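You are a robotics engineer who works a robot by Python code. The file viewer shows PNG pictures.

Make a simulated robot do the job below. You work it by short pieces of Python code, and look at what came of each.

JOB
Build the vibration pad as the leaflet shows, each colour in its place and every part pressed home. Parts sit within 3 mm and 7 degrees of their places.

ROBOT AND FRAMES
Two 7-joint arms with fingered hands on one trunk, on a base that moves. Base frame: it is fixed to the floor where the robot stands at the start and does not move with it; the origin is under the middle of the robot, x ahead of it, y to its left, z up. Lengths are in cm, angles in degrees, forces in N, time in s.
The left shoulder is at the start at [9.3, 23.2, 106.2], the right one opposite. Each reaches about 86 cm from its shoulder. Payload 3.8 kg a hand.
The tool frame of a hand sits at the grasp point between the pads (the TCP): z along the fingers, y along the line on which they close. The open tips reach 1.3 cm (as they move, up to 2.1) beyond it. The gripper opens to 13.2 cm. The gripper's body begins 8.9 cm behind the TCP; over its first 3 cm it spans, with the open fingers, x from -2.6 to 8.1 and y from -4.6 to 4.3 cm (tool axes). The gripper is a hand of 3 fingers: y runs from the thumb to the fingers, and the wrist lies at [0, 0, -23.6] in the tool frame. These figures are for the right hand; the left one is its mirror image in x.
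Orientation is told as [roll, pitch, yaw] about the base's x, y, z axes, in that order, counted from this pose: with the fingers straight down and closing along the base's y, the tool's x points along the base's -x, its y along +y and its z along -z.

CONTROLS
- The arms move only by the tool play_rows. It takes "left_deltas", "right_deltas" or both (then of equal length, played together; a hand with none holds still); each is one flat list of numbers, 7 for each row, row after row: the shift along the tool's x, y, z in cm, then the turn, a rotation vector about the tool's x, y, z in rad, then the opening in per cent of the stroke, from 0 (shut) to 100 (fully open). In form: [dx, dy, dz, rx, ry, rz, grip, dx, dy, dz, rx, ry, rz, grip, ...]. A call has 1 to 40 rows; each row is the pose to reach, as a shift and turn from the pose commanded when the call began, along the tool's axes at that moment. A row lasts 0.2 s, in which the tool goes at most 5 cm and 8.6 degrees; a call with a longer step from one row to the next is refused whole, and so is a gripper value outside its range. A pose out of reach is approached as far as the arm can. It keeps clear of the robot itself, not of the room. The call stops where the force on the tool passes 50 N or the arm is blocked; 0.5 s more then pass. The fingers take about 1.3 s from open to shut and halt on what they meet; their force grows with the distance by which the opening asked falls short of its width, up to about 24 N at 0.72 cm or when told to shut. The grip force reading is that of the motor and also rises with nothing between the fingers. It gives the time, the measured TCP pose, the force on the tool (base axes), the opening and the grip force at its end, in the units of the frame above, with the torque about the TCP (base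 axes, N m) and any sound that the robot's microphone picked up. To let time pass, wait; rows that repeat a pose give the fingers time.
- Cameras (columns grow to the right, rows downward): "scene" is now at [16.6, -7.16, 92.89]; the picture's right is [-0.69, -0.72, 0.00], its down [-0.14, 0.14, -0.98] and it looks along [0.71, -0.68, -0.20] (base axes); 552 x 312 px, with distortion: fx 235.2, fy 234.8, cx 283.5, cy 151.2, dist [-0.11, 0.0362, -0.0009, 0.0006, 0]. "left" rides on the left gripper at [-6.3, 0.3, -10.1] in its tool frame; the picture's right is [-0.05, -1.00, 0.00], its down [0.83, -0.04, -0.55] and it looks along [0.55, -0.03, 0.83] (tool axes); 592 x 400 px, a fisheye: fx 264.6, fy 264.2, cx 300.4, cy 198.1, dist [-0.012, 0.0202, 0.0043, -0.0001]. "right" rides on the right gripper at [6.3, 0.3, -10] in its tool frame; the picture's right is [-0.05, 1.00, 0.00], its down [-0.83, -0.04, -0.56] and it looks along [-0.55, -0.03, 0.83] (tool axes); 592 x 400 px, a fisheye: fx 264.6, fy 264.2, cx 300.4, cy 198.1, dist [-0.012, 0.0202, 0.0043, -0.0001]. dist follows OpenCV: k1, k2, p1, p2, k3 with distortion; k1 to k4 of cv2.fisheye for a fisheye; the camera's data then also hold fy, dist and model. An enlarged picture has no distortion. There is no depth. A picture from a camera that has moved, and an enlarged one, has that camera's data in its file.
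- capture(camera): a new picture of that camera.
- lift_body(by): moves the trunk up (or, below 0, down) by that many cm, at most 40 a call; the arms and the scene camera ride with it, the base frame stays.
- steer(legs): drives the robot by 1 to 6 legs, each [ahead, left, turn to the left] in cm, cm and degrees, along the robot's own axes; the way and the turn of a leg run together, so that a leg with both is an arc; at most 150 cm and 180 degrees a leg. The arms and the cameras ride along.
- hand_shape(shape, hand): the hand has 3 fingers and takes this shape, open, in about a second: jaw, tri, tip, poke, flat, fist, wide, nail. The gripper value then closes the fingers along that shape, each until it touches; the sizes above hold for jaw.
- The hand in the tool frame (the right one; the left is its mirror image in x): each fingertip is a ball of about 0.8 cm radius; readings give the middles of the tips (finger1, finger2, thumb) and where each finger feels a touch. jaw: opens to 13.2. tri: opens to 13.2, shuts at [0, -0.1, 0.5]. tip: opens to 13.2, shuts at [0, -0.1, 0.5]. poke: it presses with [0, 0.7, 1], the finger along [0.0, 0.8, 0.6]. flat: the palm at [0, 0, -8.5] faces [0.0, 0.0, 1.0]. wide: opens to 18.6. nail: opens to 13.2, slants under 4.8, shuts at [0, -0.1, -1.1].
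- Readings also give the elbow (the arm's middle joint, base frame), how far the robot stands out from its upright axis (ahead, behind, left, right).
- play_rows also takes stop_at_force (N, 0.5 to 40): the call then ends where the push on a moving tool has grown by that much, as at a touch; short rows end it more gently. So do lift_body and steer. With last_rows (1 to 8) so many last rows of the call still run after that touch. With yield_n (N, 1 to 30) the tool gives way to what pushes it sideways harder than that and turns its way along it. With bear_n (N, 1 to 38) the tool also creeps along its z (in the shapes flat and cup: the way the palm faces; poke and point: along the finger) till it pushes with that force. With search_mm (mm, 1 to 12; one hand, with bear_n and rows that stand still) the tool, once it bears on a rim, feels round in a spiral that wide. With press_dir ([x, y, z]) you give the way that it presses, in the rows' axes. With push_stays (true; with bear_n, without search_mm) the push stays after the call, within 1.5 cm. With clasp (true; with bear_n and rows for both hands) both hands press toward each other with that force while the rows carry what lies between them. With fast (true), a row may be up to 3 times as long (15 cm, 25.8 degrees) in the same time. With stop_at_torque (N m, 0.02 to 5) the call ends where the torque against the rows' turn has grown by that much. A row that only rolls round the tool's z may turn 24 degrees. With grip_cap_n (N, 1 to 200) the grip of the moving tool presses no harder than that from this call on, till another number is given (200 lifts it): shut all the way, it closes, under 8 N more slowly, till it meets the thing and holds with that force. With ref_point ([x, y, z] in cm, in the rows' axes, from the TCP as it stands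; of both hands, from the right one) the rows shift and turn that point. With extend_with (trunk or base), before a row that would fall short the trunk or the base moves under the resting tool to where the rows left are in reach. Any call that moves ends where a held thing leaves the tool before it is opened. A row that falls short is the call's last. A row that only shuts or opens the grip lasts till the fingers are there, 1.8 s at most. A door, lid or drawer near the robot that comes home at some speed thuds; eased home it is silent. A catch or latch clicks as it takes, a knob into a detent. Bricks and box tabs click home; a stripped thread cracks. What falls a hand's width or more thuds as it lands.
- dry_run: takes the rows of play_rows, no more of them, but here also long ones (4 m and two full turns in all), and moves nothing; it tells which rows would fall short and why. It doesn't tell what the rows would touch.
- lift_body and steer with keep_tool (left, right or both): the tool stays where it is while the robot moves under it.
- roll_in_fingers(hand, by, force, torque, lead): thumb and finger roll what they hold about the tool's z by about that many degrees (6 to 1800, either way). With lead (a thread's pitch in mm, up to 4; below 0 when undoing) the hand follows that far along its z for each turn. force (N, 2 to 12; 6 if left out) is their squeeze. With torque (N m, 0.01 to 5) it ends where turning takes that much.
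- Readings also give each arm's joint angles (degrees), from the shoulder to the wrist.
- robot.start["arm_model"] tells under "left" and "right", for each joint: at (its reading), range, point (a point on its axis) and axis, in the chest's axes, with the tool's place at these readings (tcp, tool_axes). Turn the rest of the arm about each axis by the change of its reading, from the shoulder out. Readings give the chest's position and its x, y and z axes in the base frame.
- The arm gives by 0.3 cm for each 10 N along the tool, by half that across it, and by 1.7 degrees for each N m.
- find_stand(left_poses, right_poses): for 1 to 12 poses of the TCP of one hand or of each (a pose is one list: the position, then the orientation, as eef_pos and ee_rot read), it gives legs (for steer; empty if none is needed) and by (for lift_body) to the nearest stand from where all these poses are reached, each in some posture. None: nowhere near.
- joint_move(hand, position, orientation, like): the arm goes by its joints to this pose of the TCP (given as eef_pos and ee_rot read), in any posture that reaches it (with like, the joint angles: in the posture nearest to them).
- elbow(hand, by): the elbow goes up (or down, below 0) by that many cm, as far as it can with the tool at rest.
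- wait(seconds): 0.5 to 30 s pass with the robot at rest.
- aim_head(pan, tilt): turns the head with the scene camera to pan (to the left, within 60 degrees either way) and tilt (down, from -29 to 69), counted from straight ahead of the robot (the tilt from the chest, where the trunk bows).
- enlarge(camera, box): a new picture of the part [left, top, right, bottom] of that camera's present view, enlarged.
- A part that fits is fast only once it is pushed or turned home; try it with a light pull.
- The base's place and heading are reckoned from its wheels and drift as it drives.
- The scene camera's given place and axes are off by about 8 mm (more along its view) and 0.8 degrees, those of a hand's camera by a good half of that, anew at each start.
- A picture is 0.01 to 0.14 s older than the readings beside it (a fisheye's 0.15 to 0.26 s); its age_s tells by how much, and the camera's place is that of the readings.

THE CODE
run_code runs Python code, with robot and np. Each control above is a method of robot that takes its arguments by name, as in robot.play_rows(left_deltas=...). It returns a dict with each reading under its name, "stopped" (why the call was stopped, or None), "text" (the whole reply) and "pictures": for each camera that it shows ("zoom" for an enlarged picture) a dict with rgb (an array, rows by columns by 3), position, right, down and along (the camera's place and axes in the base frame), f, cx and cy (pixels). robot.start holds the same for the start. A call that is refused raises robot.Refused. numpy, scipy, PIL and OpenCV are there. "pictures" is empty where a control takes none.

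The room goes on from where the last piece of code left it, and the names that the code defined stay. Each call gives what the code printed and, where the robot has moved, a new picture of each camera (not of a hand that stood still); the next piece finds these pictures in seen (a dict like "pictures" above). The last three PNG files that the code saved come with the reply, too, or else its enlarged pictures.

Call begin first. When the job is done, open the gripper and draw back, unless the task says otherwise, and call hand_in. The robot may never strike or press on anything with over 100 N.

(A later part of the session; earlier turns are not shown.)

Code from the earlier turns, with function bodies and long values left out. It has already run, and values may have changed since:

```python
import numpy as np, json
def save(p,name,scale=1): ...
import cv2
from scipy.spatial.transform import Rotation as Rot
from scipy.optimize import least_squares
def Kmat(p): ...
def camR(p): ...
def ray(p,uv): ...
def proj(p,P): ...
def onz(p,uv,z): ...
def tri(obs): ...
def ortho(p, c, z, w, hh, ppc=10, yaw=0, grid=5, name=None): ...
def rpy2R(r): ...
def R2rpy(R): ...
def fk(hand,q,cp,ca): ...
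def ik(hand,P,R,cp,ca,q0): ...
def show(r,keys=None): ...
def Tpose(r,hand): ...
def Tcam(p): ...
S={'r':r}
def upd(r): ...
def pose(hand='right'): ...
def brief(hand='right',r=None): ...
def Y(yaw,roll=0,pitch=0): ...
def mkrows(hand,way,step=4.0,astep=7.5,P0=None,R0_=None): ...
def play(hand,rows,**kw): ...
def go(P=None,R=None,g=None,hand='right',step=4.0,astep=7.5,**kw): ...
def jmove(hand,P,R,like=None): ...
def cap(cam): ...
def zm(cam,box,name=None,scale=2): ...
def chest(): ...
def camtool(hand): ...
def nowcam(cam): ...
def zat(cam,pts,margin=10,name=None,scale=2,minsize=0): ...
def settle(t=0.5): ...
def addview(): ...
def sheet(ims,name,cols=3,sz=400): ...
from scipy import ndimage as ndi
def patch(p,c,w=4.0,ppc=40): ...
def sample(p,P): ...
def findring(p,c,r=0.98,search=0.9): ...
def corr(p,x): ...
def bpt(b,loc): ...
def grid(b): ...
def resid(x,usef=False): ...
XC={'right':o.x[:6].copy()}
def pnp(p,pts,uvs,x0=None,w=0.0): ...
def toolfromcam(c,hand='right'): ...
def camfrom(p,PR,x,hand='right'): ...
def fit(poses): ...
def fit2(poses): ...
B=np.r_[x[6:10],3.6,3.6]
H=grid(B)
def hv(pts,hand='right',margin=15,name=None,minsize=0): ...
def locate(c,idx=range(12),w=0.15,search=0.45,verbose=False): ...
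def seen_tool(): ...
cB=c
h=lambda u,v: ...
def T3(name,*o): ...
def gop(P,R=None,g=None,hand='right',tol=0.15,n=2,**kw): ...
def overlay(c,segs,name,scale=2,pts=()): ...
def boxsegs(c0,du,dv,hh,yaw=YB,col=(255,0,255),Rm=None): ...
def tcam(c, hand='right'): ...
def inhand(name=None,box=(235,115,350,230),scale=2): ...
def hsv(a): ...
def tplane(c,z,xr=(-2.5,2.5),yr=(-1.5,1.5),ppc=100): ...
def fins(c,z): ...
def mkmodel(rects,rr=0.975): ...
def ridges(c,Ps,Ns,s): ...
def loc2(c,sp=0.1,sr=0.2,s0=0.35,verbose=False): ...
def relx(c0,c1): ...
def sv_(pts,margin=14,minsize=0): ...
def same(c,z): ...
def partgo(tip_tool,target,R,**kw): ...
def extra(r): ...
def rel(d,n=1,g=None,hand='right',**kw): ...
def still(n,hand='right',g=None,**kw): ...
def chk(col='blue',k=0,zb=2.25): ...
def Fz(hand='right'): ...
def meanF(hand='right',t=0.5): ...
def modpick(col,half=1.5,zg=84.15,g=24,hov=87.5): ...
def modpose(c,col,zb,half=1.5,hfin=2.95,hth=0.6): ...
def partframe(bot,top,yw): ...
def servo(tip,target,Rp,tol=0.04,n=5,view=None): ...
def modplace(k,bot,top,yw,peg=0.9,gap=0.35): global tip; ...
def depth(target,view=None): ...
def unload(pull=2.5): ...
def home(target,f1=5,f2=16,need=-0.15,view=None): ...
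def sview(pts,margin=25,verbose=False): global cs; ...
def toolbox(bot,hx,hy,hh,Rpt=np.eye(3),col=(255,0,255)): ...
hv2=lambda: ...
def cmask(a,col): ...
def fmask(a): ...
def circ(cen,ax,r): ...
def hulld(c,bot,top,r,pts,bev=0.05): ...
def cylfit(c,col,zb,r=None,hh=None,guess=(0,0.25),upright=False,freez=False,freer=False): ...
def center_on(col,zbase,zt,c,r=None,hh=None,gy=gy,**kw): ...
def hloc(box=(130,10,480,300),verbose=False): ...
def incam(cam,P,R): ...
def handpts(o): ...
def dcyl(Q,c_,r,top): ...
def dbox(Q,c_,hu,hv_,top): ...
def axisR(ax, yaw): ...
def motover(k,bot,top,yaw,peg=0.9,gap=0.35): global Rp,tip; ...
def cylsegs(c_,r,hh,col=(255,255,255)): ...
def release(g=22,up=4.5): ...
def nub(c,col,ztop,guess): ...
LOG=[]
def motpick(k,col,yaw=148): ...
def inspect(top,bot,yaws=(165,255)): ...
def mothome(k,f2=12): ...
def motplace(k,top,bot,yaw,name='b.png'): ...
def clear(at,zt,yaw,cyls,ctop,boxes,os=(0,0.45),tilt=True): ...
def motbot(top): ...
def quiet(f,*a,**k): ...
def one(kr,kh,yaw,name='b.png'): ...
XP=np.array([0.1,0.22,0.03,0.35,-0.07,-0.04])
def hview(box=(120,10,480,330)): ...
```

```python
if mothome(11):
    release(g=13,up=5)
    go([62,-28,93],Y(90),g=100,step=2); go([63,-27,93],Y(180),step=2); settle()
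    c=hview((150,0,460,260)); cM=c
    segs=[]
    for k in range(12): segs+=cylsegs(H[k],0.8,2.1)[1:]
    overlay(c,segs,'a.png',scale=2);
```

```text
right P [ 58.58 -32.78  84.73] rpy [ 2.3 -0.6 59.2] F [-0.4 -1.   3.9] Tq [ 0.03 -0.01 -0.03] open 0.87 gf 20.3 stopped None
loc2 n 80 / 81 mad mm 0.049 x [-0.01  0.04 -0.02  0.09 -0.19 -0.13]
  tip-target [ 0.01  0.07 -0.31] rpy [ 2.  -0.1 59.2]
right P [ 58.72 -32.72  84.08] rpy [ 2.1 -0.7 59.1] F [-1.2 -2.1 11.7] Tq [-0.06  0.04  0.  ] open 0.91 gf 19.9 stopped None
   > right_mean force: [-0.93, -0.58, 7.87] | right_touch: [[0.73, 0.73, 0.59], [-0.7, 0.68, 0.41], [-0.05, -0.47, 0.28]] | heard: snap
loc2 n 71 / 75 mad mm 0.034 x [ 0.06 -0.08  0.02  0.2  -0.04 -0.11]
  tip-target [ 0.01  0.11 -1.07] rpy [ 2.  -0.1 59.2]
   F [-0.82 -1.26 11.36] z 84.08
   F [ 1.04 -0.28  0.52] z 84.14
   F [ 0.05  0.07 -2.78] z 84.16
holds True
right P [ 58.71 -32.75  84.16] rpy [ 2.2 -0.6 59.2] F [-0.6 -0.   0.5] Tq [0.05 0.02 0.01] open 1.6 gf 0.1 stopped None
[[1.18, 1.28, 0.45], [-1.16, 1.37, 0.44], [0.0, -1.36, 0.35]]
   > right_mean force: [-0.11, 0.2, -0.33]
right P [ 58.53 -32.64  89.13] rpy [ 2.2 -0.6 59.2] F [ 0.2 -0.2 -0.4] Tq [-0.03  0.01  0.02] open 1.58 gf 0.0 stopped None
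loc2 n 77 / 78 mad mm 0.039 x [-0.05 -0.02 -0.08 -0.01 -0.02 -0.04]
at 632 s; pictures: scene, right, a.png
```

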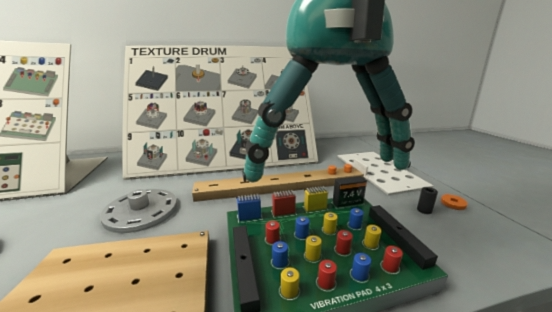

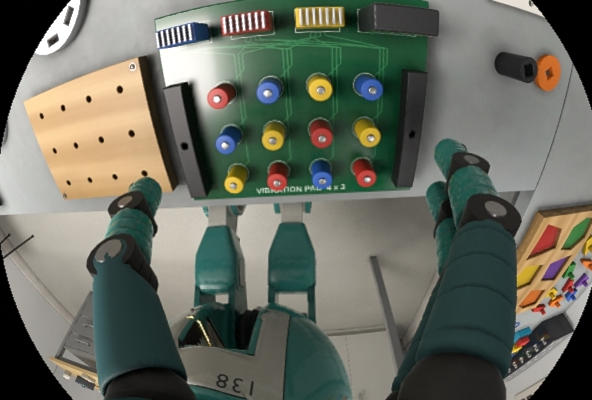

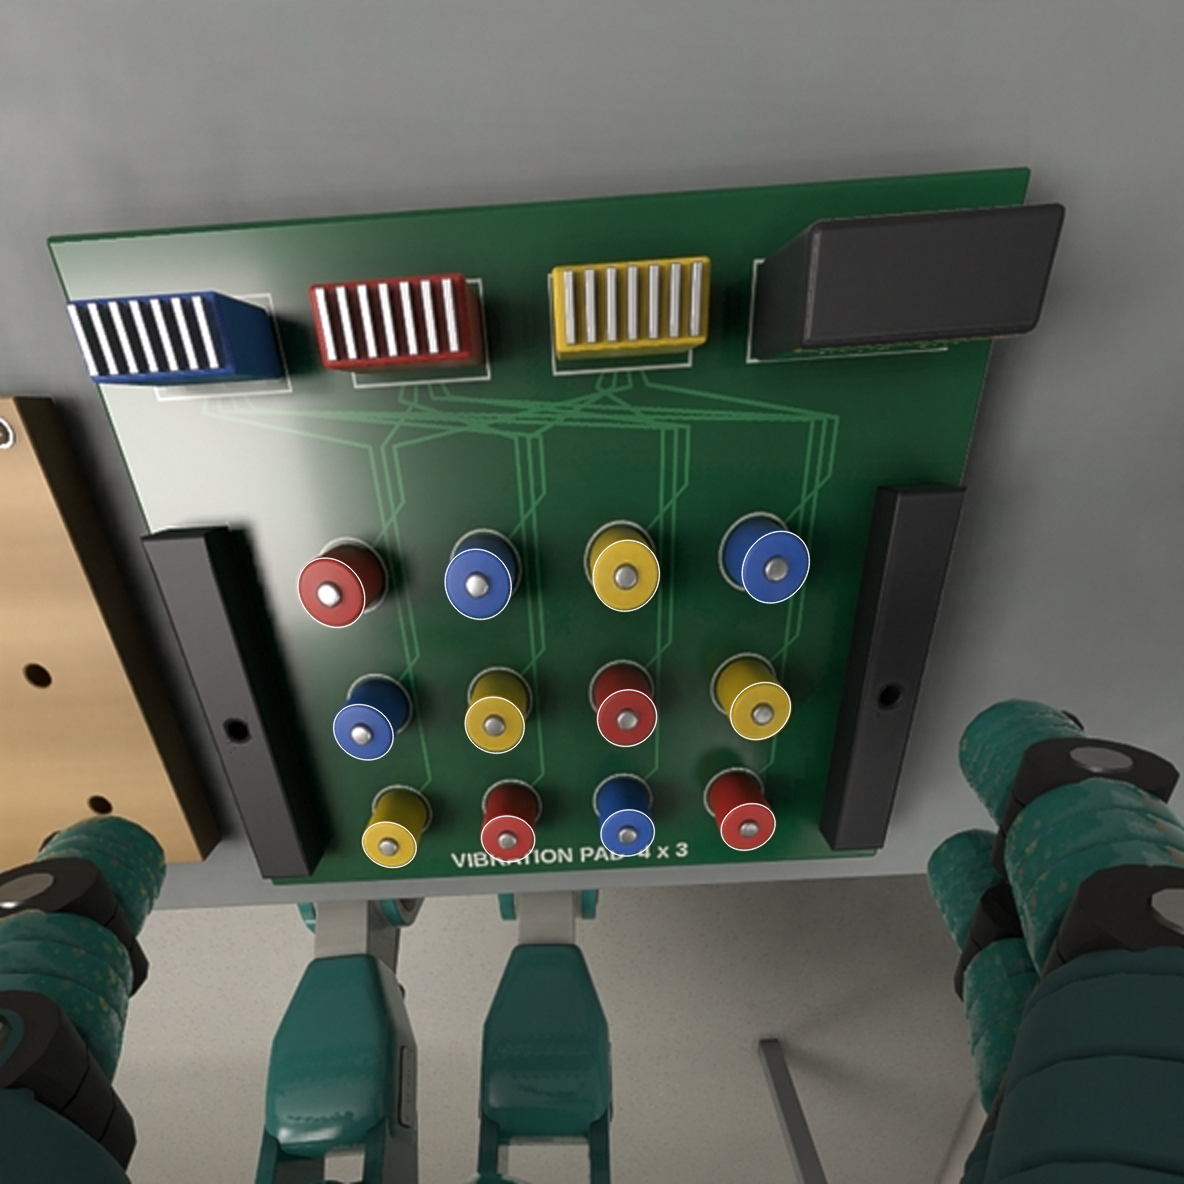

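```python
cv0=np.array([[73,-44,80.6],[73,-56,80.6],[93,-44,80.6],[93,-56,80.6]])
go([74,-40,95],Y(180),step=3); go([82,-50,93],Y(180),step=3); settle(); brief(); print(S['r']['right_joint angles'])
k1=hv(cv0,margin=12); save(k1,'a.png',2)
go([79,-50,94],Y(90),step=3); go([79,-50,92],Y(0),step=3); settle(); brief(); print(S['r']['right_joint angles'])
k2=hv(cv0,margin=12); save(k2,'b.png',2)
upd(robot.aim_head(pan=-30,tilt=20)); z=corr(zat('scene',cv0,margin=10),XC['scene']); save(z,'c.png',2); k3=z
```

```text
right P [ 82.11 -49.77  92.88] rpy [  -0.3    0.2 -179.8] F [-0.  -0.2  1. ] Tq [-0.01 -0.    0.  ] open 13.09 gf 0.1 stopped None
[93.4, 69.0, -67.0, 71.6, -87.1, 90.9, -66.1]
right P [ 79.02 -50.01  91.83] rpy [-0.2  0.2  0.1] F [-0.5  0.8  0.3] Tq [-0.02  0.   -0.01] open 13.09 gf 0.1 stopped None
[93.9, 75.0, -71.4, 81.5, -84.2, 87.3, 117.9]
at 643 s; pictures: scene, right, a.png, b.png, c.png
```

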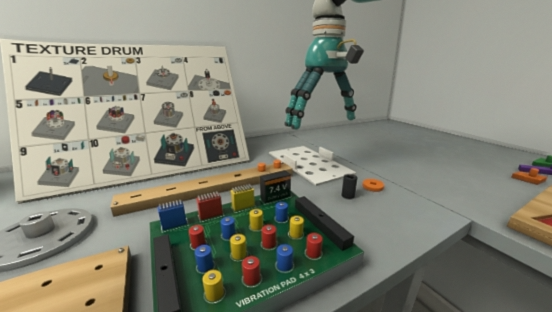

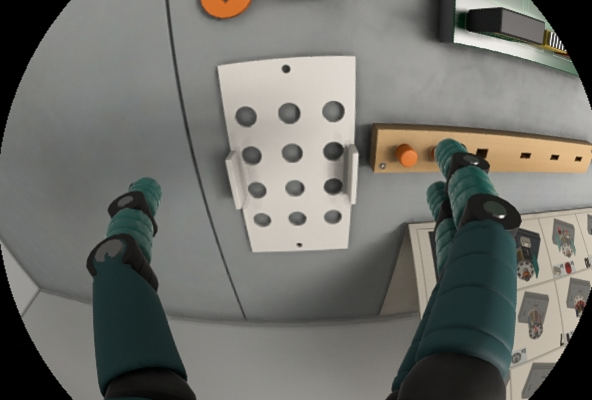

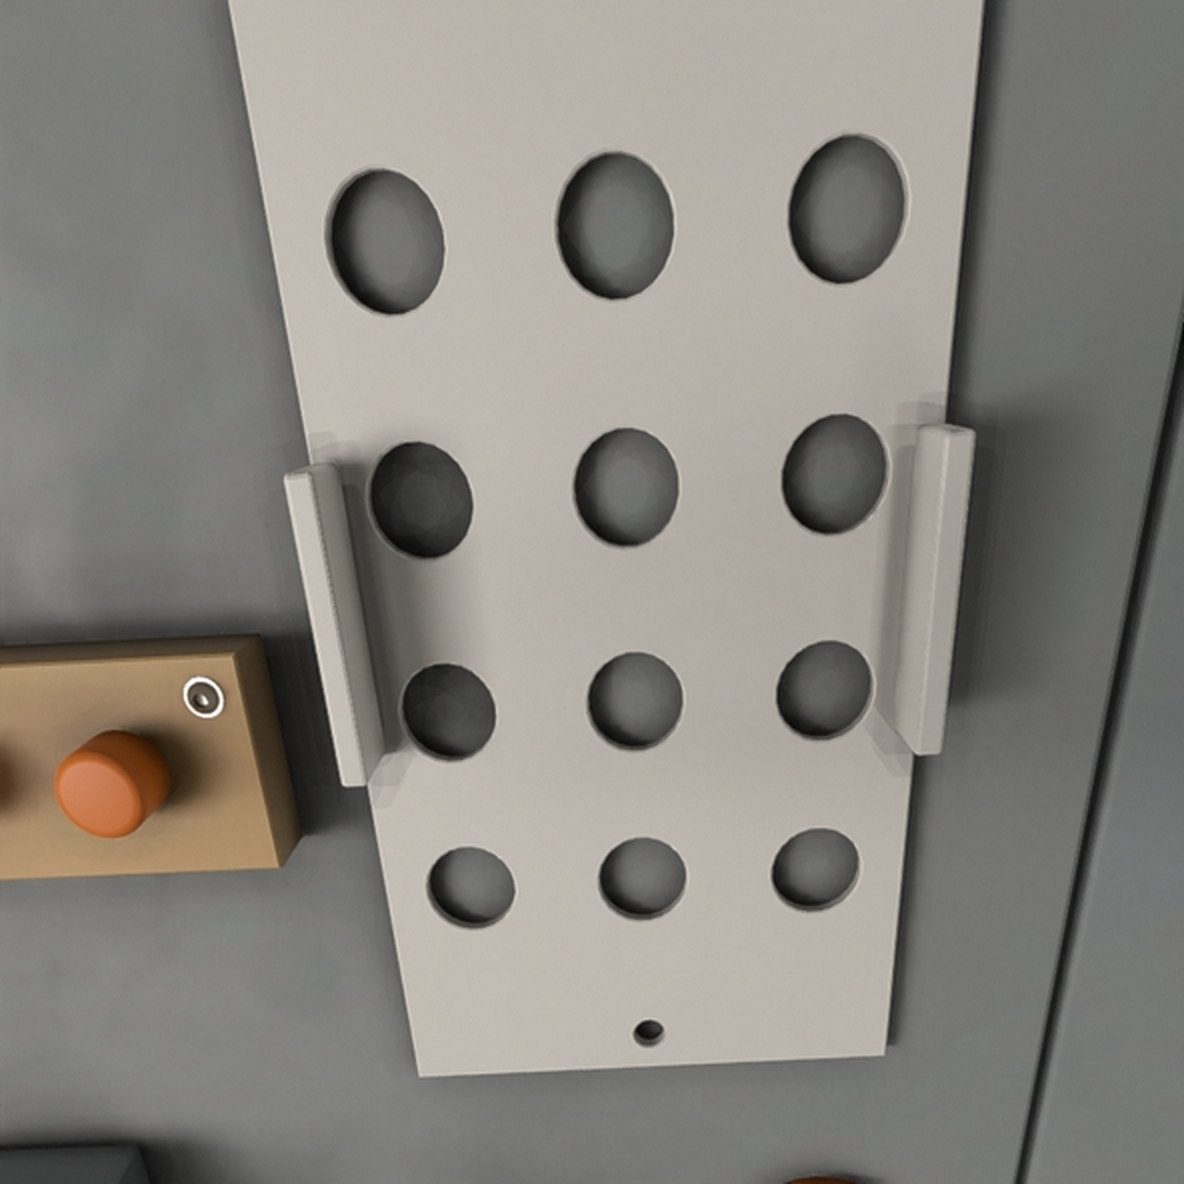

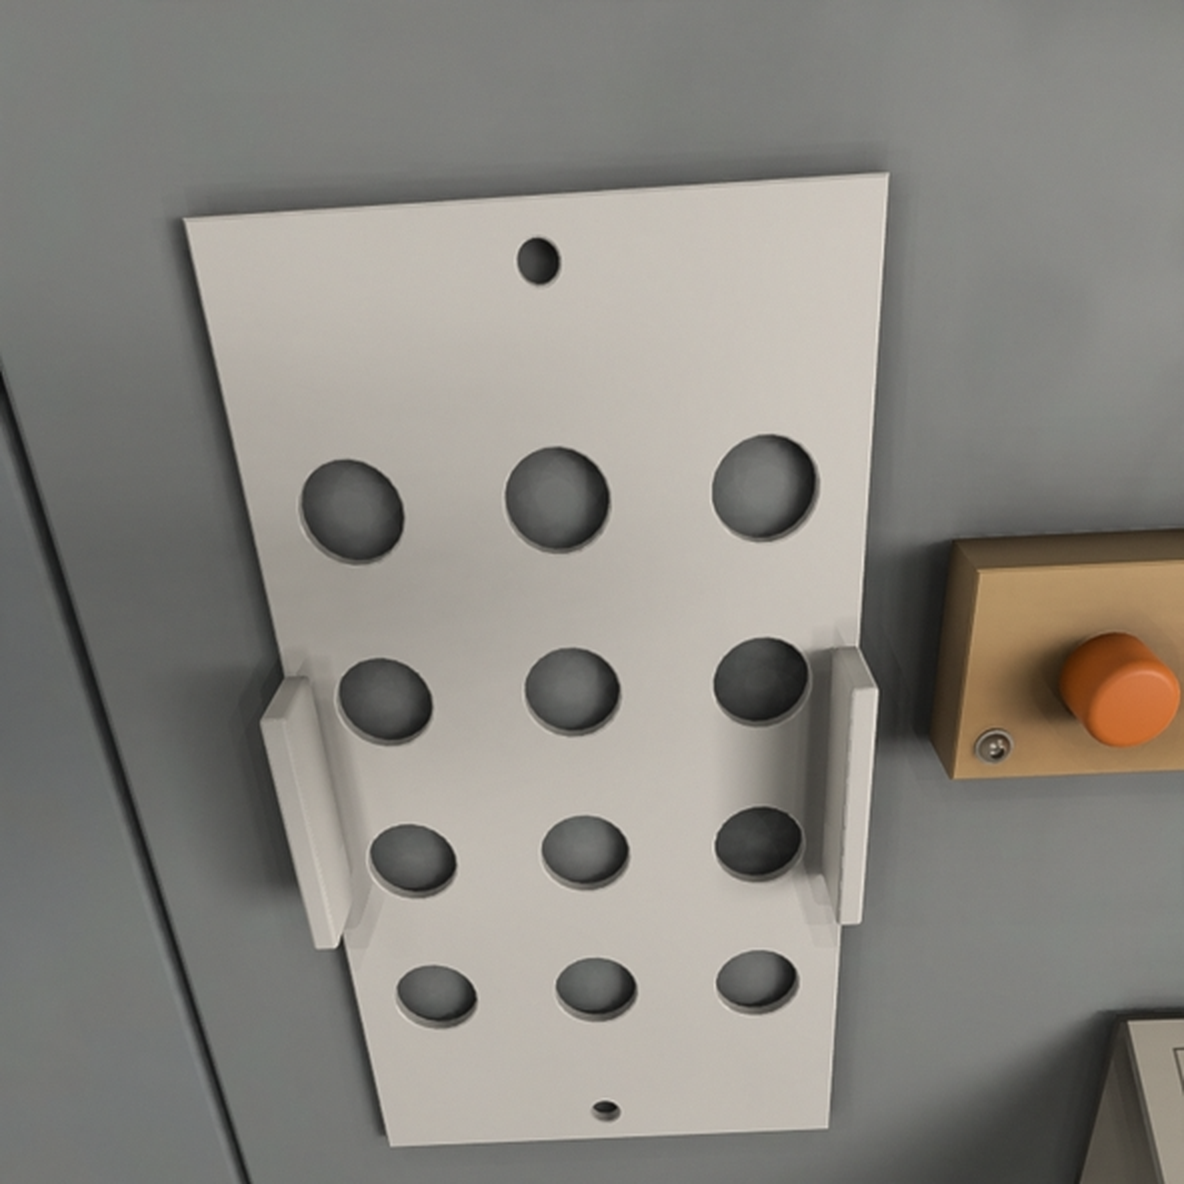

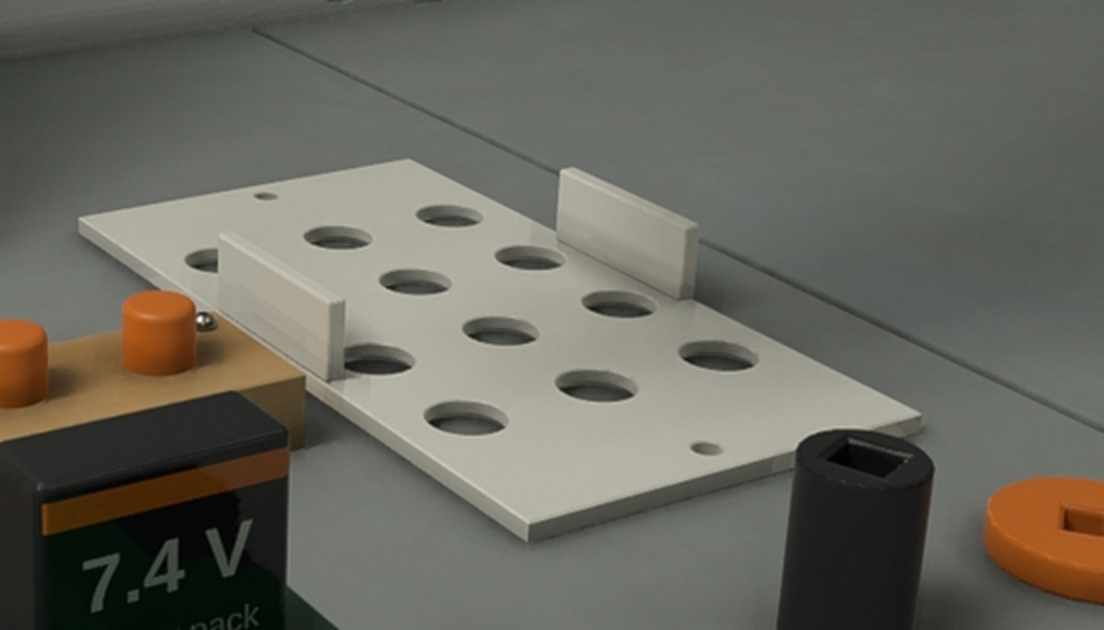

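```python
nl=T3('near-left',(k1,(420,1075)),(k2,(888,174))); nr=T3('near-right',(k1,(884,1053)),(k2,(184,218)))
sh1=T3('small near',(k1,(649,1033)),(k2,(539,261)))
zc=sh1[2]
print('far',onz(k2,[h(392,1145),h(829,1128),h(606,1110)],zc))
T3('tabL near outer',(k1,(342,786)),(k2,(878,687)));T3('tabL near inner',(k1,(365,785)),(k2,(853,688)));T3('tabL far outer',(k1,(284,476)),(k2,(861,922)))
T3('tabR near outer',(k1,(941,753)),(k2,(261,720)));T3('tabR far outer',(k1,(975,430)),(k2,(316,948)))
T3('mid hole 1',(k1,(643,878)),(k2,(557,500)));T3('mid hole 4',(k1,(616,226)),(k2,(596,989)))
print('hole dia',np.linalg.norm(onz(k2,h(503,501),zc)-onz(k2,h(611,498),zc)),'small',np.linalg.norm(onz(k2,h(517,262),zc)-onz(k2,h(561,260),zc)))
T3('strip end near',(k1,(279,867)),(k2,(979,571)));T3('strip end far',(k1,(234,653)),(k2,(954,778)))
T3('pin2',(k1,(103,793)),(k2,(1129,702)))
print('rail R hole',tri([(cM,h(889,695)),(cB,proj(cB,[[64+(450-580)/45,-27+(585-1036)/45,B[2]]])[0])]))
print('rail holes on z',onz(cM,[h(237,729),h(889,695)],83.75), bpt(B,[[0,9.1,1.5],[0,-9.1,1.5]]))
```

```text
near-left [ 74.22 -45.2   80.24] [0. 0.]
near-right [ 74.19 -55.99  80.18] [0.01 0.01]
small near [ 75.08 -50.58  80.27] [0.01 0.01]
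far [[ 94.26 -55.97  80.27]
 [ 94.33 -45.16  80.27]
 [ 93.39 -50.6   80.27]]
tabL near outer [ 81.75 -45.19  82.16] [0.01 0.01]
tabL near inner [ 81.74 -45.61  82.16] [0.01 0.01]
tabL far outer [ 86.71 -45.2   82.21] [0.01 0.01]
tabR near outer [ 81.74 -56.    82.15] [0.01 0.01]
tabR far outer [ 86.73 -55.99  82.18] [0.01 0.01]
mid hole 1 [ 78.8  -50.6   80.15] [0. 0.]
mid hole 4 [ 89.65 -50.6   80.25] [0. 0.]
hole dia 1.8773465596885124 small 0.6891261508859791
strip end near [ 80.01 -43.48  81.52] [0.01 0.01]
strip end far [ 84.   -43.52  81.49] [0.03 0.03]
pin2 [ 82.03 -41.04  82.68] [0.01 0.01]
rail R hole (array([ 61.98, -36.25,  83.81]), [np.float64(0.018177147454425283), np.float64(0.018177147454420485)])
rail holes on z [[ 62.2  -18.07  83.75]
 [ 61.96 -36.26  83.75]] [[ 62.15 -18.07  83.76]
 [ 61.92 -36.27  83.76]]
at 643 s; pictures: none, as the robot has not moved
```

```python
upd(robot.aim_head(pan=-15,tilt=20))
go([76,-45,94],Y(90),step=3); go([64,-24,94],Y(165),g=82,step=3); still(3); settle(); brief(); print(S['r']['right_fingertips'])
P,R=pose(); z=sview([P+R@[0,-7.5,0],P+R@[0,7.5,0],P+[0,0,5]],15,True)
ys=np.arange(-9,9,1/65); zz=np.arange(-6,3,1/65); Pp=P+ys[None,:,None]*R[:,1]+zz[:,None,None]*R[:,2]
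im=np.nan_to_num(sample(z,Pp)).astype(np.uint8).copy()
for y in range(-8,9):
    for q in range(-5,3): cv2.drawMarker(im,(int((y+9)*65),int((q+6)*65)),(255,0,255) if (y,q)!=(0,0) else (255,255,0),cv2.MARKER_CROSS,8,1)
save(im,'a.png')
```

```text
right P [ 64.19 -23.9   94.  ] rpy [  0.1   0.1 164.9] F [ 0.5 -0.3 -0.9] Tq [-0.03  0.01  0.03] open 10.72 gf 0.1 stopped None
[[1.21, 6.16, 0.53], [-1.24, 6.21, 0.62], [0.01, -6.41, 0.45]]
loc2 n 94 / 94 mad mm 0.046 x [ 0.02 -0.03 -0.01 -0.05 -0.05  0.  ]
at 651 s; pictures: scene, right, a.png
```

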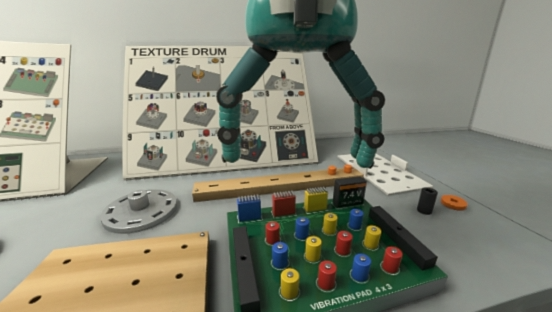

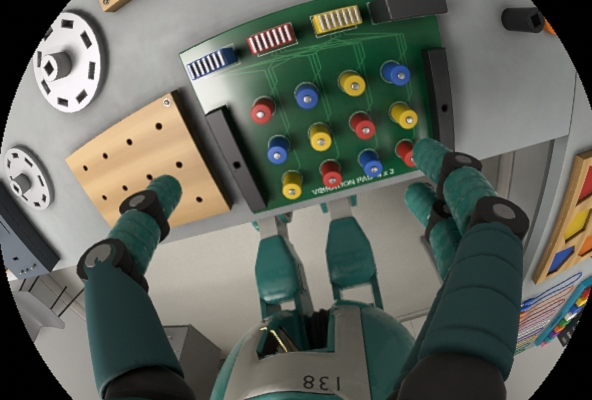

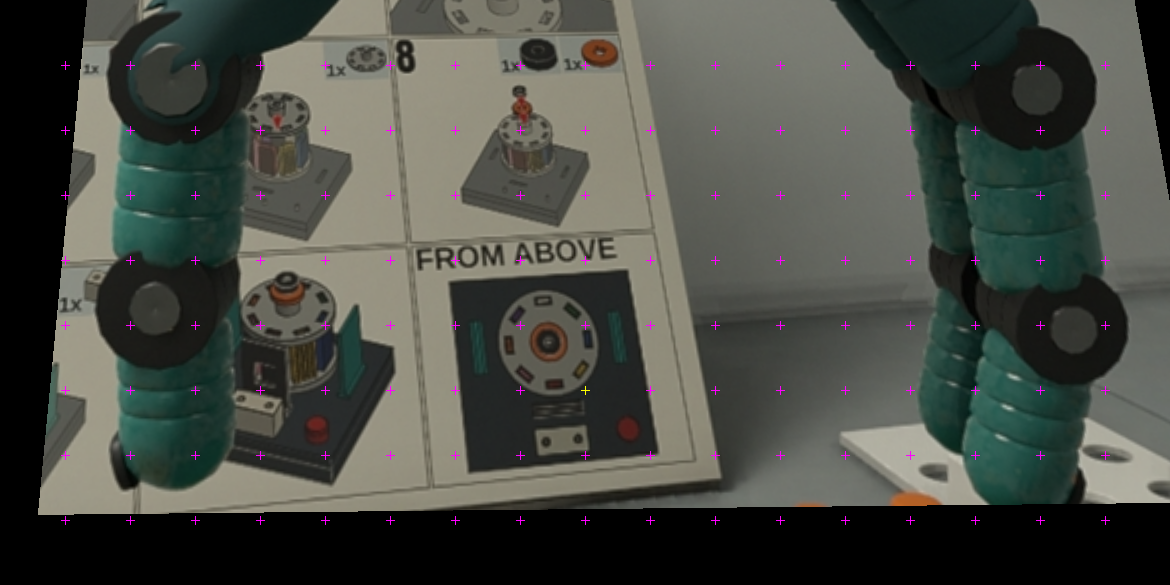

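```python
CH=np.array([[(1.5-j)*3.6,(i-1)*3.6,0] for j in range(4) for i in range(3)])   # cover frame: x long, y across, z down
def coverfit(c,P0,R0c,free=(0,1,2,3,4,5),s=0.3,name=None,scale=1.5,rfix=None):
    x=np.zeros(7); x[6]=0.94 if rfix is None else rfix
    def ps(x): return P0+R0c@x[:3], R0c@Rot.from_rotvec(np.radians(x[3:6])).as_matrix()
    for s_ in (s,0.15,0.1):
        Pc,Rc=ps(x); cam=Rc.T@(c['position']-Pc); cen=[];dirs=[]
        for hcen in CH:
            d=cam[:2]-hcen[:2]; a0=np.arctan2(d[1],d[0])
            for a in a0+np.radians(np.arange(-95,96,10)): cen.append(hcen); dirs.append([np.cos(a),np.sin(a),0])
        cen=np.array(cen);dirs=np.array(dirs); ts=np.arange(-s_-0.05,s_+0.051,0.01)
        Q=(cen[:,None]+(x[6]+ts)[None,:,None]*dirs[:,None])@Rc.T+Pc; a=sample(c,Q); ok=np.isfinite(a).all((1,2)); a=np.nan_to_num(a)
        w=a.min(2); g=ndi.gaussian_filter1d(w,1.5,axis=1,order=1); j=g[:,5:-5].argmax(1)+5; ii=np.arange(len(j)); out=a[ii,j+5]
        ok&=(g[ii,j]>3)&(out.min(1)>100)&(out.max(1)-out.min(1)<0.25*out.max(1))
        gm,g0,gp=g[ii,j-1],g[ii,j],g[ii,j+1]; t=ts[j]+0.01*np.clip(0.5*(gm-gp)/(gm-2*g0+gp-1e-9),-1,1)
        uv=proj(c,(cen+(x[6]+t)[:,None]*dirs)[ok]@Rc.T+Pc); rays=ray(c,uv); ce_=cen[ok]
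        def f(x):
            Pc,Rc=ps(x); o=Rc.T@(c['position']-Pc); d=rays@Rc; q=o+d*(-o[2]/d[:,2])[:,None]
            pr=[x[k]*(0.002 if k in free else 10) for k in range(6)]
            return np.r_[np.linalg.norm(q[:,:2]-ce_[:,:2],axis=1)-x[6],pr,0 if rfix is None else 10*(x[6]-rfix)]
        o=least_squares(f,x,loss='cauchy',f_scale=0.03 if s_>0.2 else 0.012); x=o.x
    e=np.abs(o.fun[:-7]); Pc,Rc=ps(x); print('  cover n',(e<0.025).sum(),'/',len(e),'mad mm %.3f'%(np.median(e)*10),'r %.3f'%x[6],'P',Pc)
    if name:
        segs=[(np.r_[q,q[:1]]@Rc.T+Pc,(255,0,255)) for q in [circ(k,np.array([0,0,1.]),x[6]) for k in CH]+[circ(np.array([k,0,0]),np.array([0,0,1.]),0.34) for k in(9.1,-9.1)]]
        segs.append((np.array([[10,5.4,0],[10,-5.4,0],[-10,-5.4,0],[-10,5.4,0],[10,5.4,0]])@Rc.T+Pc,(255,0,255))); overlay(c,segs,name,scale)
    return Pc,Rc
go([76,-42,94],Y(180),g=89,step=3); go([85.0,-50.55,90],Y(180),step=2.5); go([85.0,-50.55,85],Y(180),step=1.5); settle(); brief(); print(S['r']['right_fingertips'])
CB=(165,10,435,280)
P,R=pose(); c=inhand(box=CB); Pc,Rc=coverfit(c,R.T@(np.array([84.24,-50.59,80.22])-P),R.T@Y(180),s=0.4,name='a.png',scale=2)
print(np.degrees(Rot.from_matrix(Rc).as_rotvec()))
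```

```text
right P [ 84.85 -50.46  85.09] rpy [  0.1   0.  180. ] F [ 0.2 -0.2  0.3] Tq [ 0.03  0.   -0.03] open 11.58 gf 0.0 stopped None
[[1.18, 6.61, 0.41], [-1.21, 6.67, 0.48], [-0.03, -6.82, 0.46]]
  cover n 228 / 239 mad mm 0.042 r 0.910 P [-0.6  -0.06  4.85]
[ 0.08 -0.63  0.11]
at 656 s; pictures: scene, right, a.png
```

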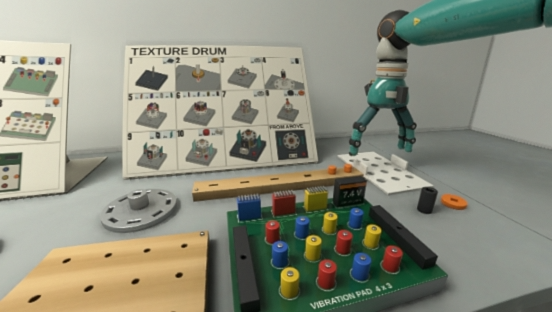

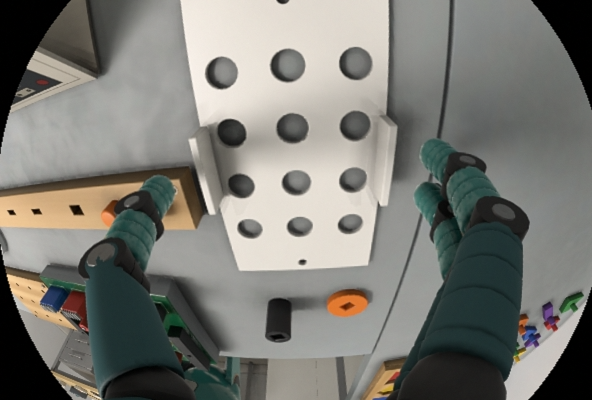

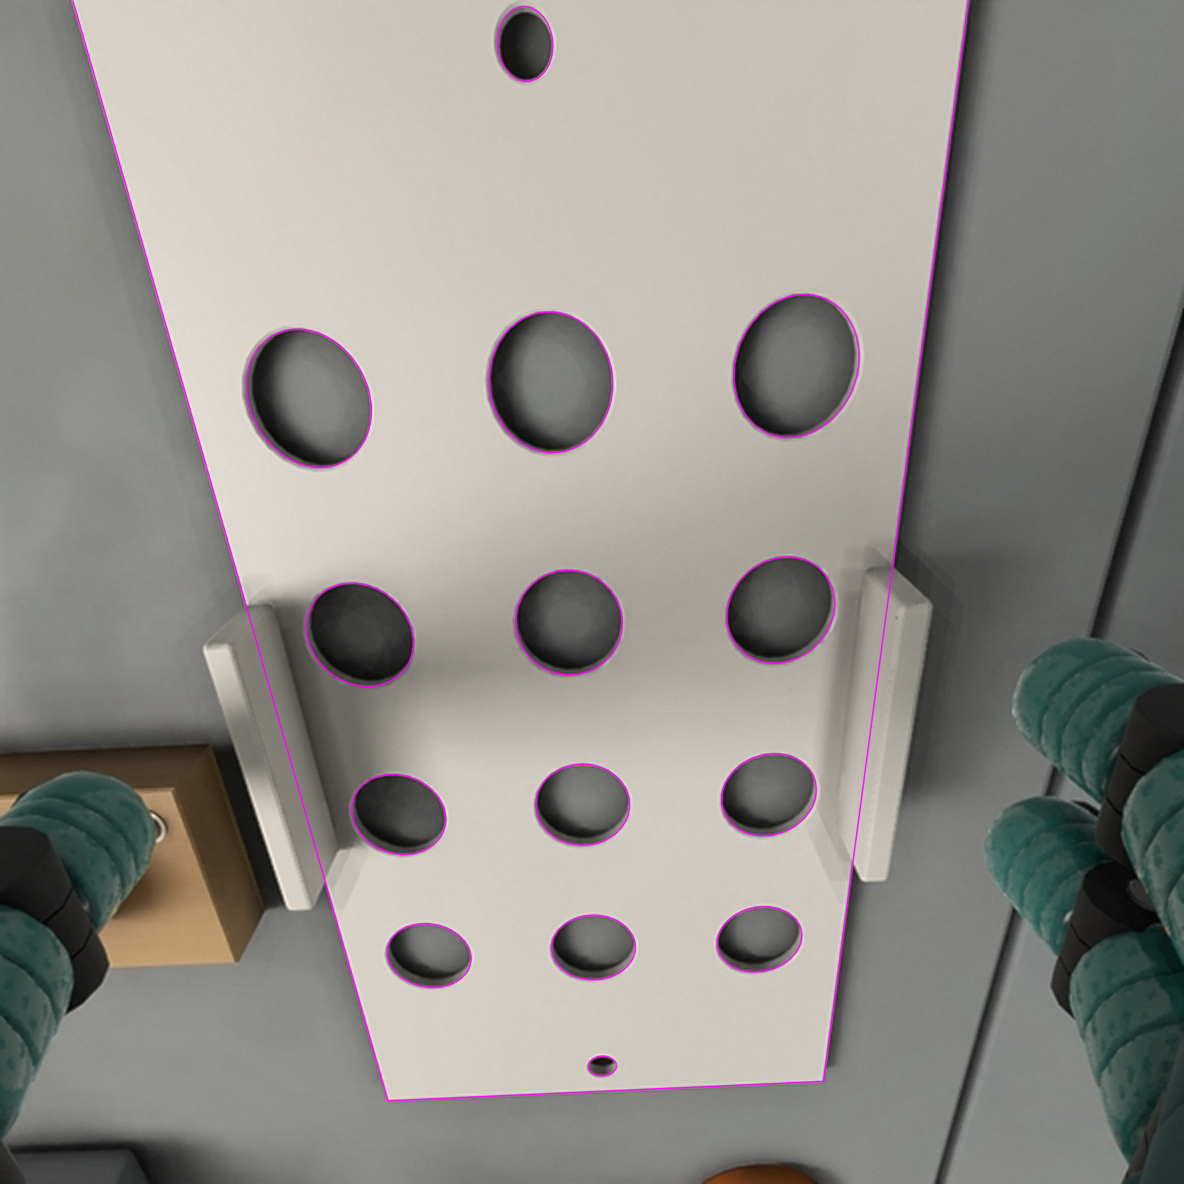

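```python
rel([0.15,0,0]); r=rel([0,0,-3.05],n=8,stop_at_force=3); settle(); brief(); extra(r)
CB=(150,10,450,310)
c=inhand(box=CB); Pc,Rc=coverfit(c,np.array([-0.75,-0.06,1.8]),np.eye(3),s=0.35,name='a.png',scale=1.5); print(np.degrees(Rot.from_matrix(Rc).as_rotvec()))
z=corr(zat('scene',[[85,-43,82],[85,-57,82]],margin=18),XC['scene']); save(z,'b.png',2)
```

```text
right P [ 85.01 -50.58  81.98] rpy [  0.1   0.  180. ] F [-0.6  0.2  0.5] Tq [-0.01 -0.04  0.  ] open 11.58 gf 0.0 stopped None
  cover n 220 / 229 mad mm 0.044 r 0.910 P [-0.75 -0.08  1.8 ]
[-0.02 -0.62  0.1 ]
at 659 s; pictures: scene, right, a.png, b.png
```

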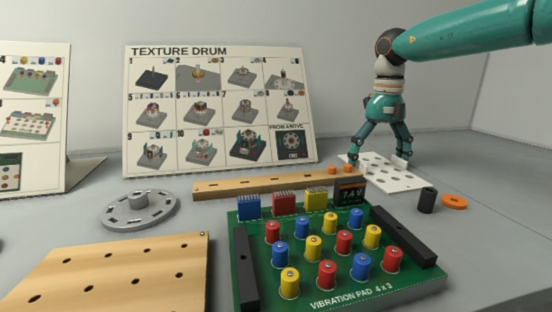

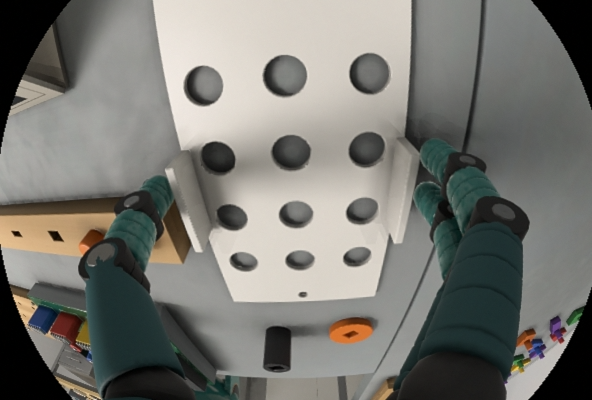

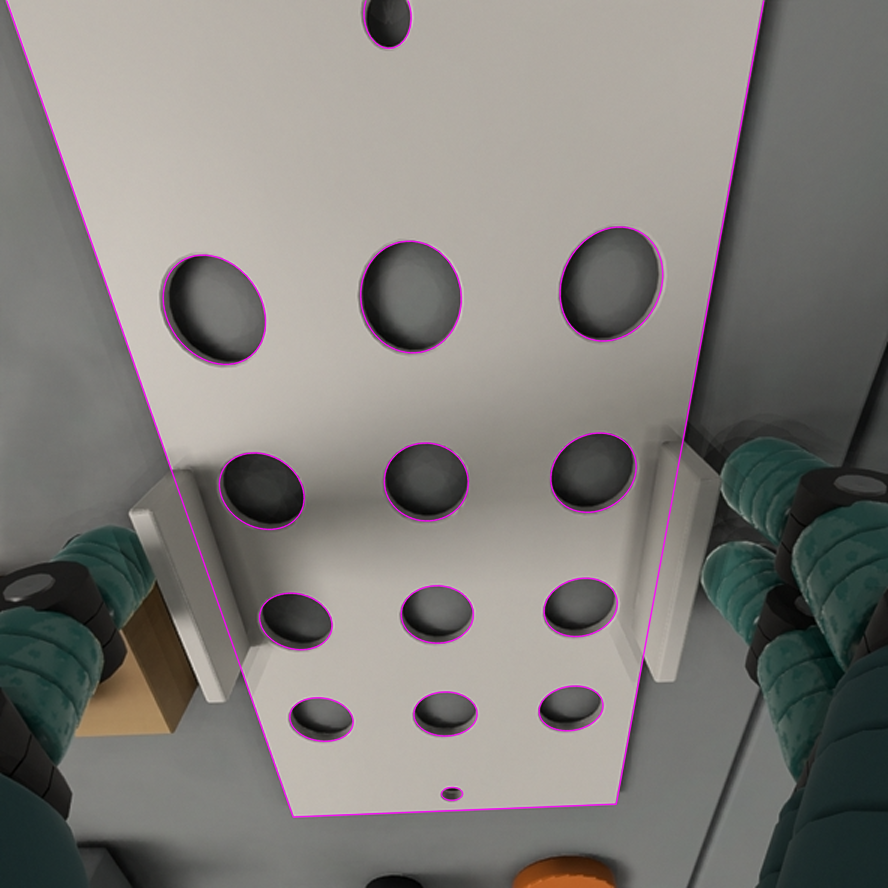

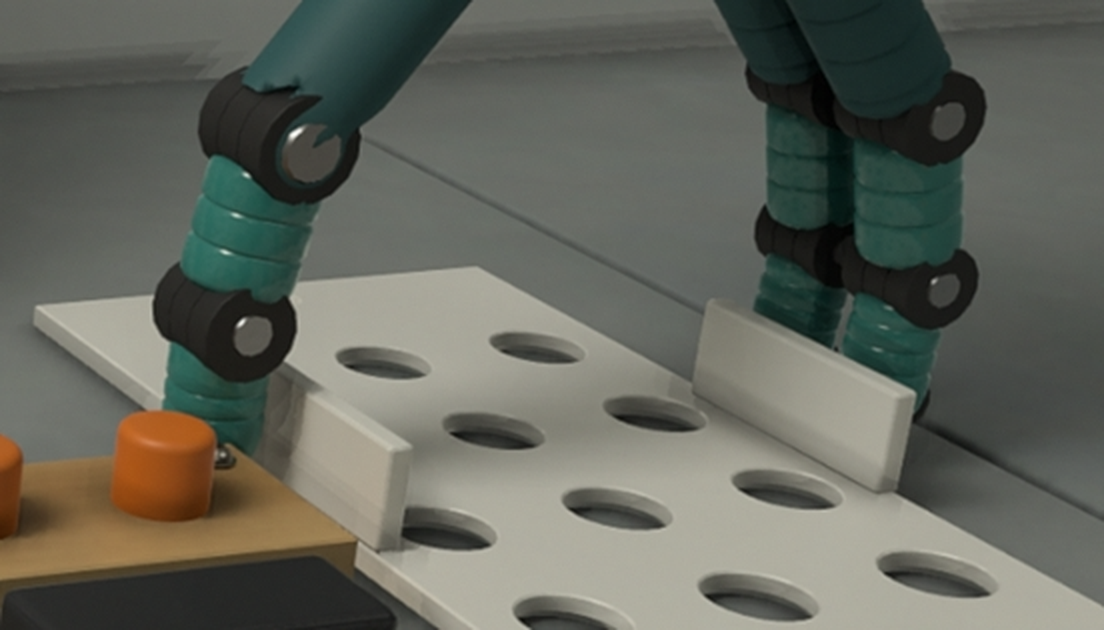

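```python
r=go(g=0,grip_cap_n=14); r=still(3); r=settle(); brief(); extra(r); print(r['right_fingertips'])
c=inhand(box=CB); Pc,Rc=coverfit(c,Pc,Rc,s=0.35); print(np.degrees(Rot.from_matrix(Rc).as_rotvec()))
r=rel([0,0,2.0],n=7,stop_at_force=6); r=settle(1.0); brief(); extra(r); print(r['right_fingertips'])
c=inhand(box=CB); Pc,Rc=coverfit(c,Pc,Rc,s=0.35,name='a.png',scale=1.5); print(np.degrees(Rot.from_matrix(Rc).as_rotvec()))
z=corr(zat('scene',[[85,-43,82],[85,-57,82]],margin=25),XC['scene']); save(z,'b.png',1.5)
```

```text
right P [ 85.01 -50.58  82.01] rpy [  0.1   0.  180. ] F [-0.4 -0.1  1.3] Tq [-0.01  0.01 -0.01] open 10.22 gf 14.3 stopped None
   > right_mean force: [0.19, -0.03, 0.16] | right_touch: [[1.28, 5.33, 0.48], [-1.13, 5.28, 0.53], [0.07, -5.5, 0.19]]
[[1.21, 5.86, 0.47], [-1.23, 5.79, 0.47], [-0.08, -6.13, 0.44]]
  cover n 225 / 235 mad mm 0.042 r 0.910 P [-0.76 -0.2   1.84]
[ 0.03 -0.63  0.09]
right P [ 85.   -50.59  84.01] rpy [  0.1   0.  180. ] F [-0.2  0.6 -1.1] Tq [-0.03 -0.01 -0.02] open 10.22 gf 14.2 stopped None
   > right_mean force: [0.07, 0.04, -1.08] | right_touch: [[1.18, 5.3, 0.49], [-1.08, 5.29, 0.45], [0.01, -5.52, 0.17]]
[[1.21, 5.86, 0.47], [-1.23, 5.79, 0.47], [-0.01, -6.21, 0.38]]
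  cover n 205 / 238 mad mm 0.053 r 0.909 P [-0.75 -0.21  1.85]
[ 0.01 -0.22  0.09]
at 665 s; pictures: scene, right, a.png, b.png
```

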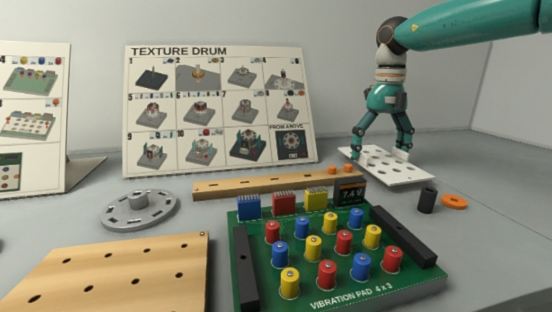

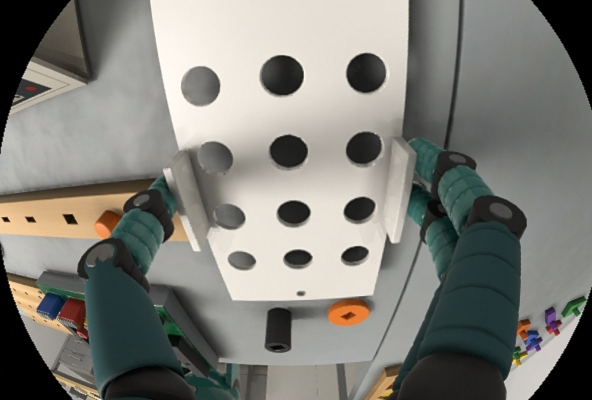

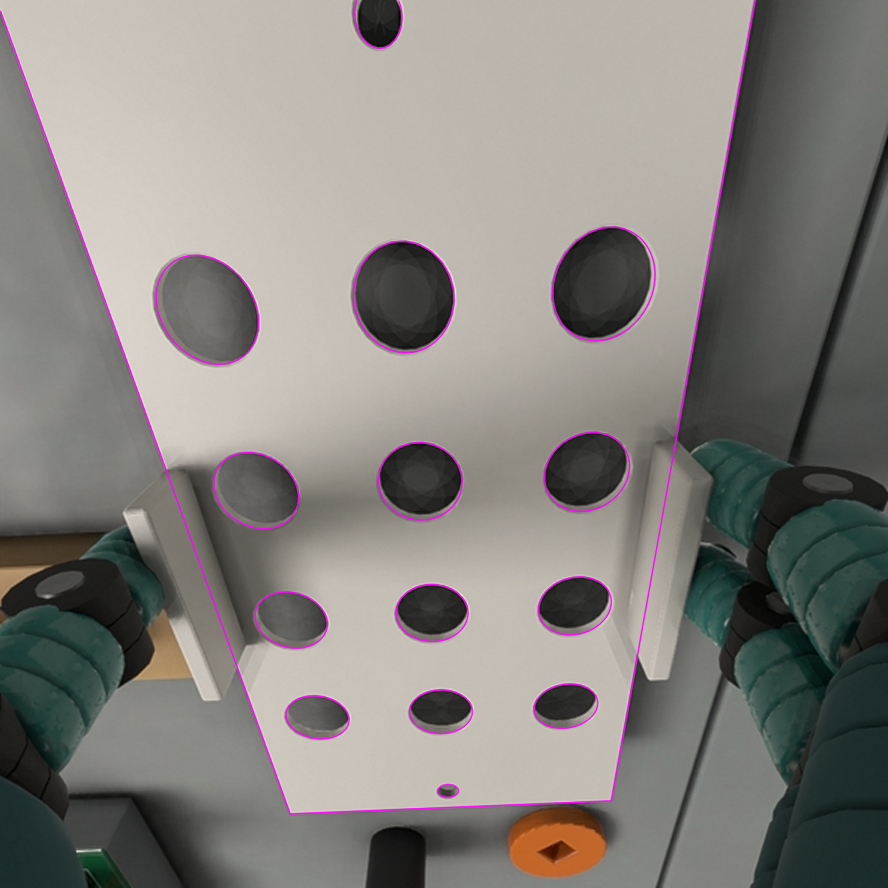

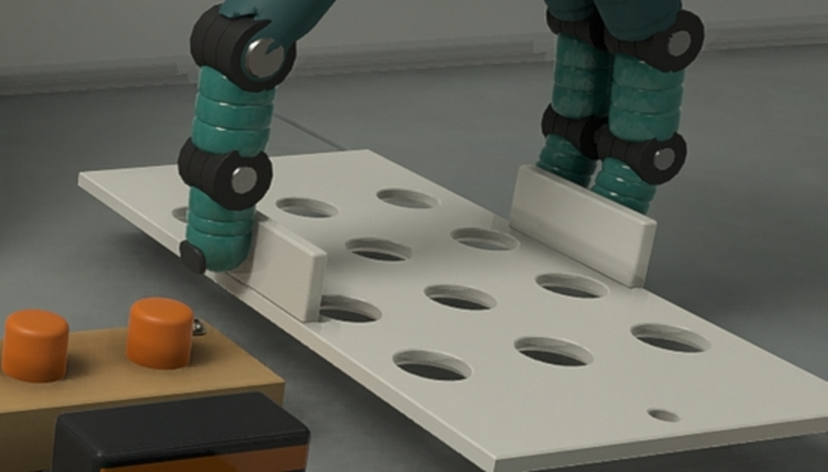

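```python
rel([0,0,8],n=6); go([70,-46,92],None,step=2); 
Rcov=Y(90+B[3]); Rp=Rcov@Rc.T; ctr=B[:3].copy()
partgo(Pc,np.r_[ctr[:2],90.0],Rp,step=1.6,astep=5); settle(); brief()
c=inhand(box=CB); Pc,Rc=coverfit(c,Pc,Rc,s=0.25); print(np.degrees(Rot.from_matrix(Rc).as_rotvec()))
Rp=Rcov@Rc.T; r=partgo(Pc,np.r_[ctr[:2],85.8],Rp,step=0.7,stop_at_force=3); settle(); brief()
def scover(zc,name='b.png',s=0.35,P0=None,verbose=True):
    z=sv_(np.r_[bpt(B,[[5.4,10,zc-B[2]],[5.4,-10,zc-B[2]],[-5.4,-10,zc-B[2]],[-5.4,10,zc-B[2]],[-6,0,0]])],margin=4)
    zz=loc2(z,sp=0.05,sr=0.08,s0=0.15,verbose=verbose)
    Pw,Rw=coverfit(zz,np.r_[ctr[:2],zc] if P0 is None else P0,Rcov,s=s,name=name,scale=2,rfix=0.91)
    print('  scene: off mm',((Pw-ctr)[:2]*10).round(2),'z %.2f'%Pw[2],'rot',np.degrees(Rot.from_matrix(Rw@Rcov.T).as_rotvec()).round(2)); return Pw,Rw,zz
Pw,Rw,zz=scover(85.8)
```

```text
right P [ 61.71 -27.88  92.28] rpy [-0.1 -0.2 89.8] F [-0.1 -0.8 -2.1] Tq [ 0.01 -0.01  0.01] open 10.22 gf 13.9 stopped None
  cover n 229 / 238 mad mm 0.045 r 0.915 P [-0.74 -0.2   1.85]
[0.04 0.14 0.06]
right P [ 61.98 -27.97  87.49] rpy [ 0.1 -0.3 89.3] F [ 0.6  1.4 -0.6] Tq [-0.02  0.    0.02] open 10.22 gf 14.2 stopped None
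loc2: few 13
  cover n 140 / 161 mad mm 0.076 r 0.911 P [ 62.05 -27.11  85.61]
  scene: off mm [0.16 0.59] z 85.61 rot [-0.53 -0.35 -0.23]
at 676 s; pictures: scene, right, b.png
```

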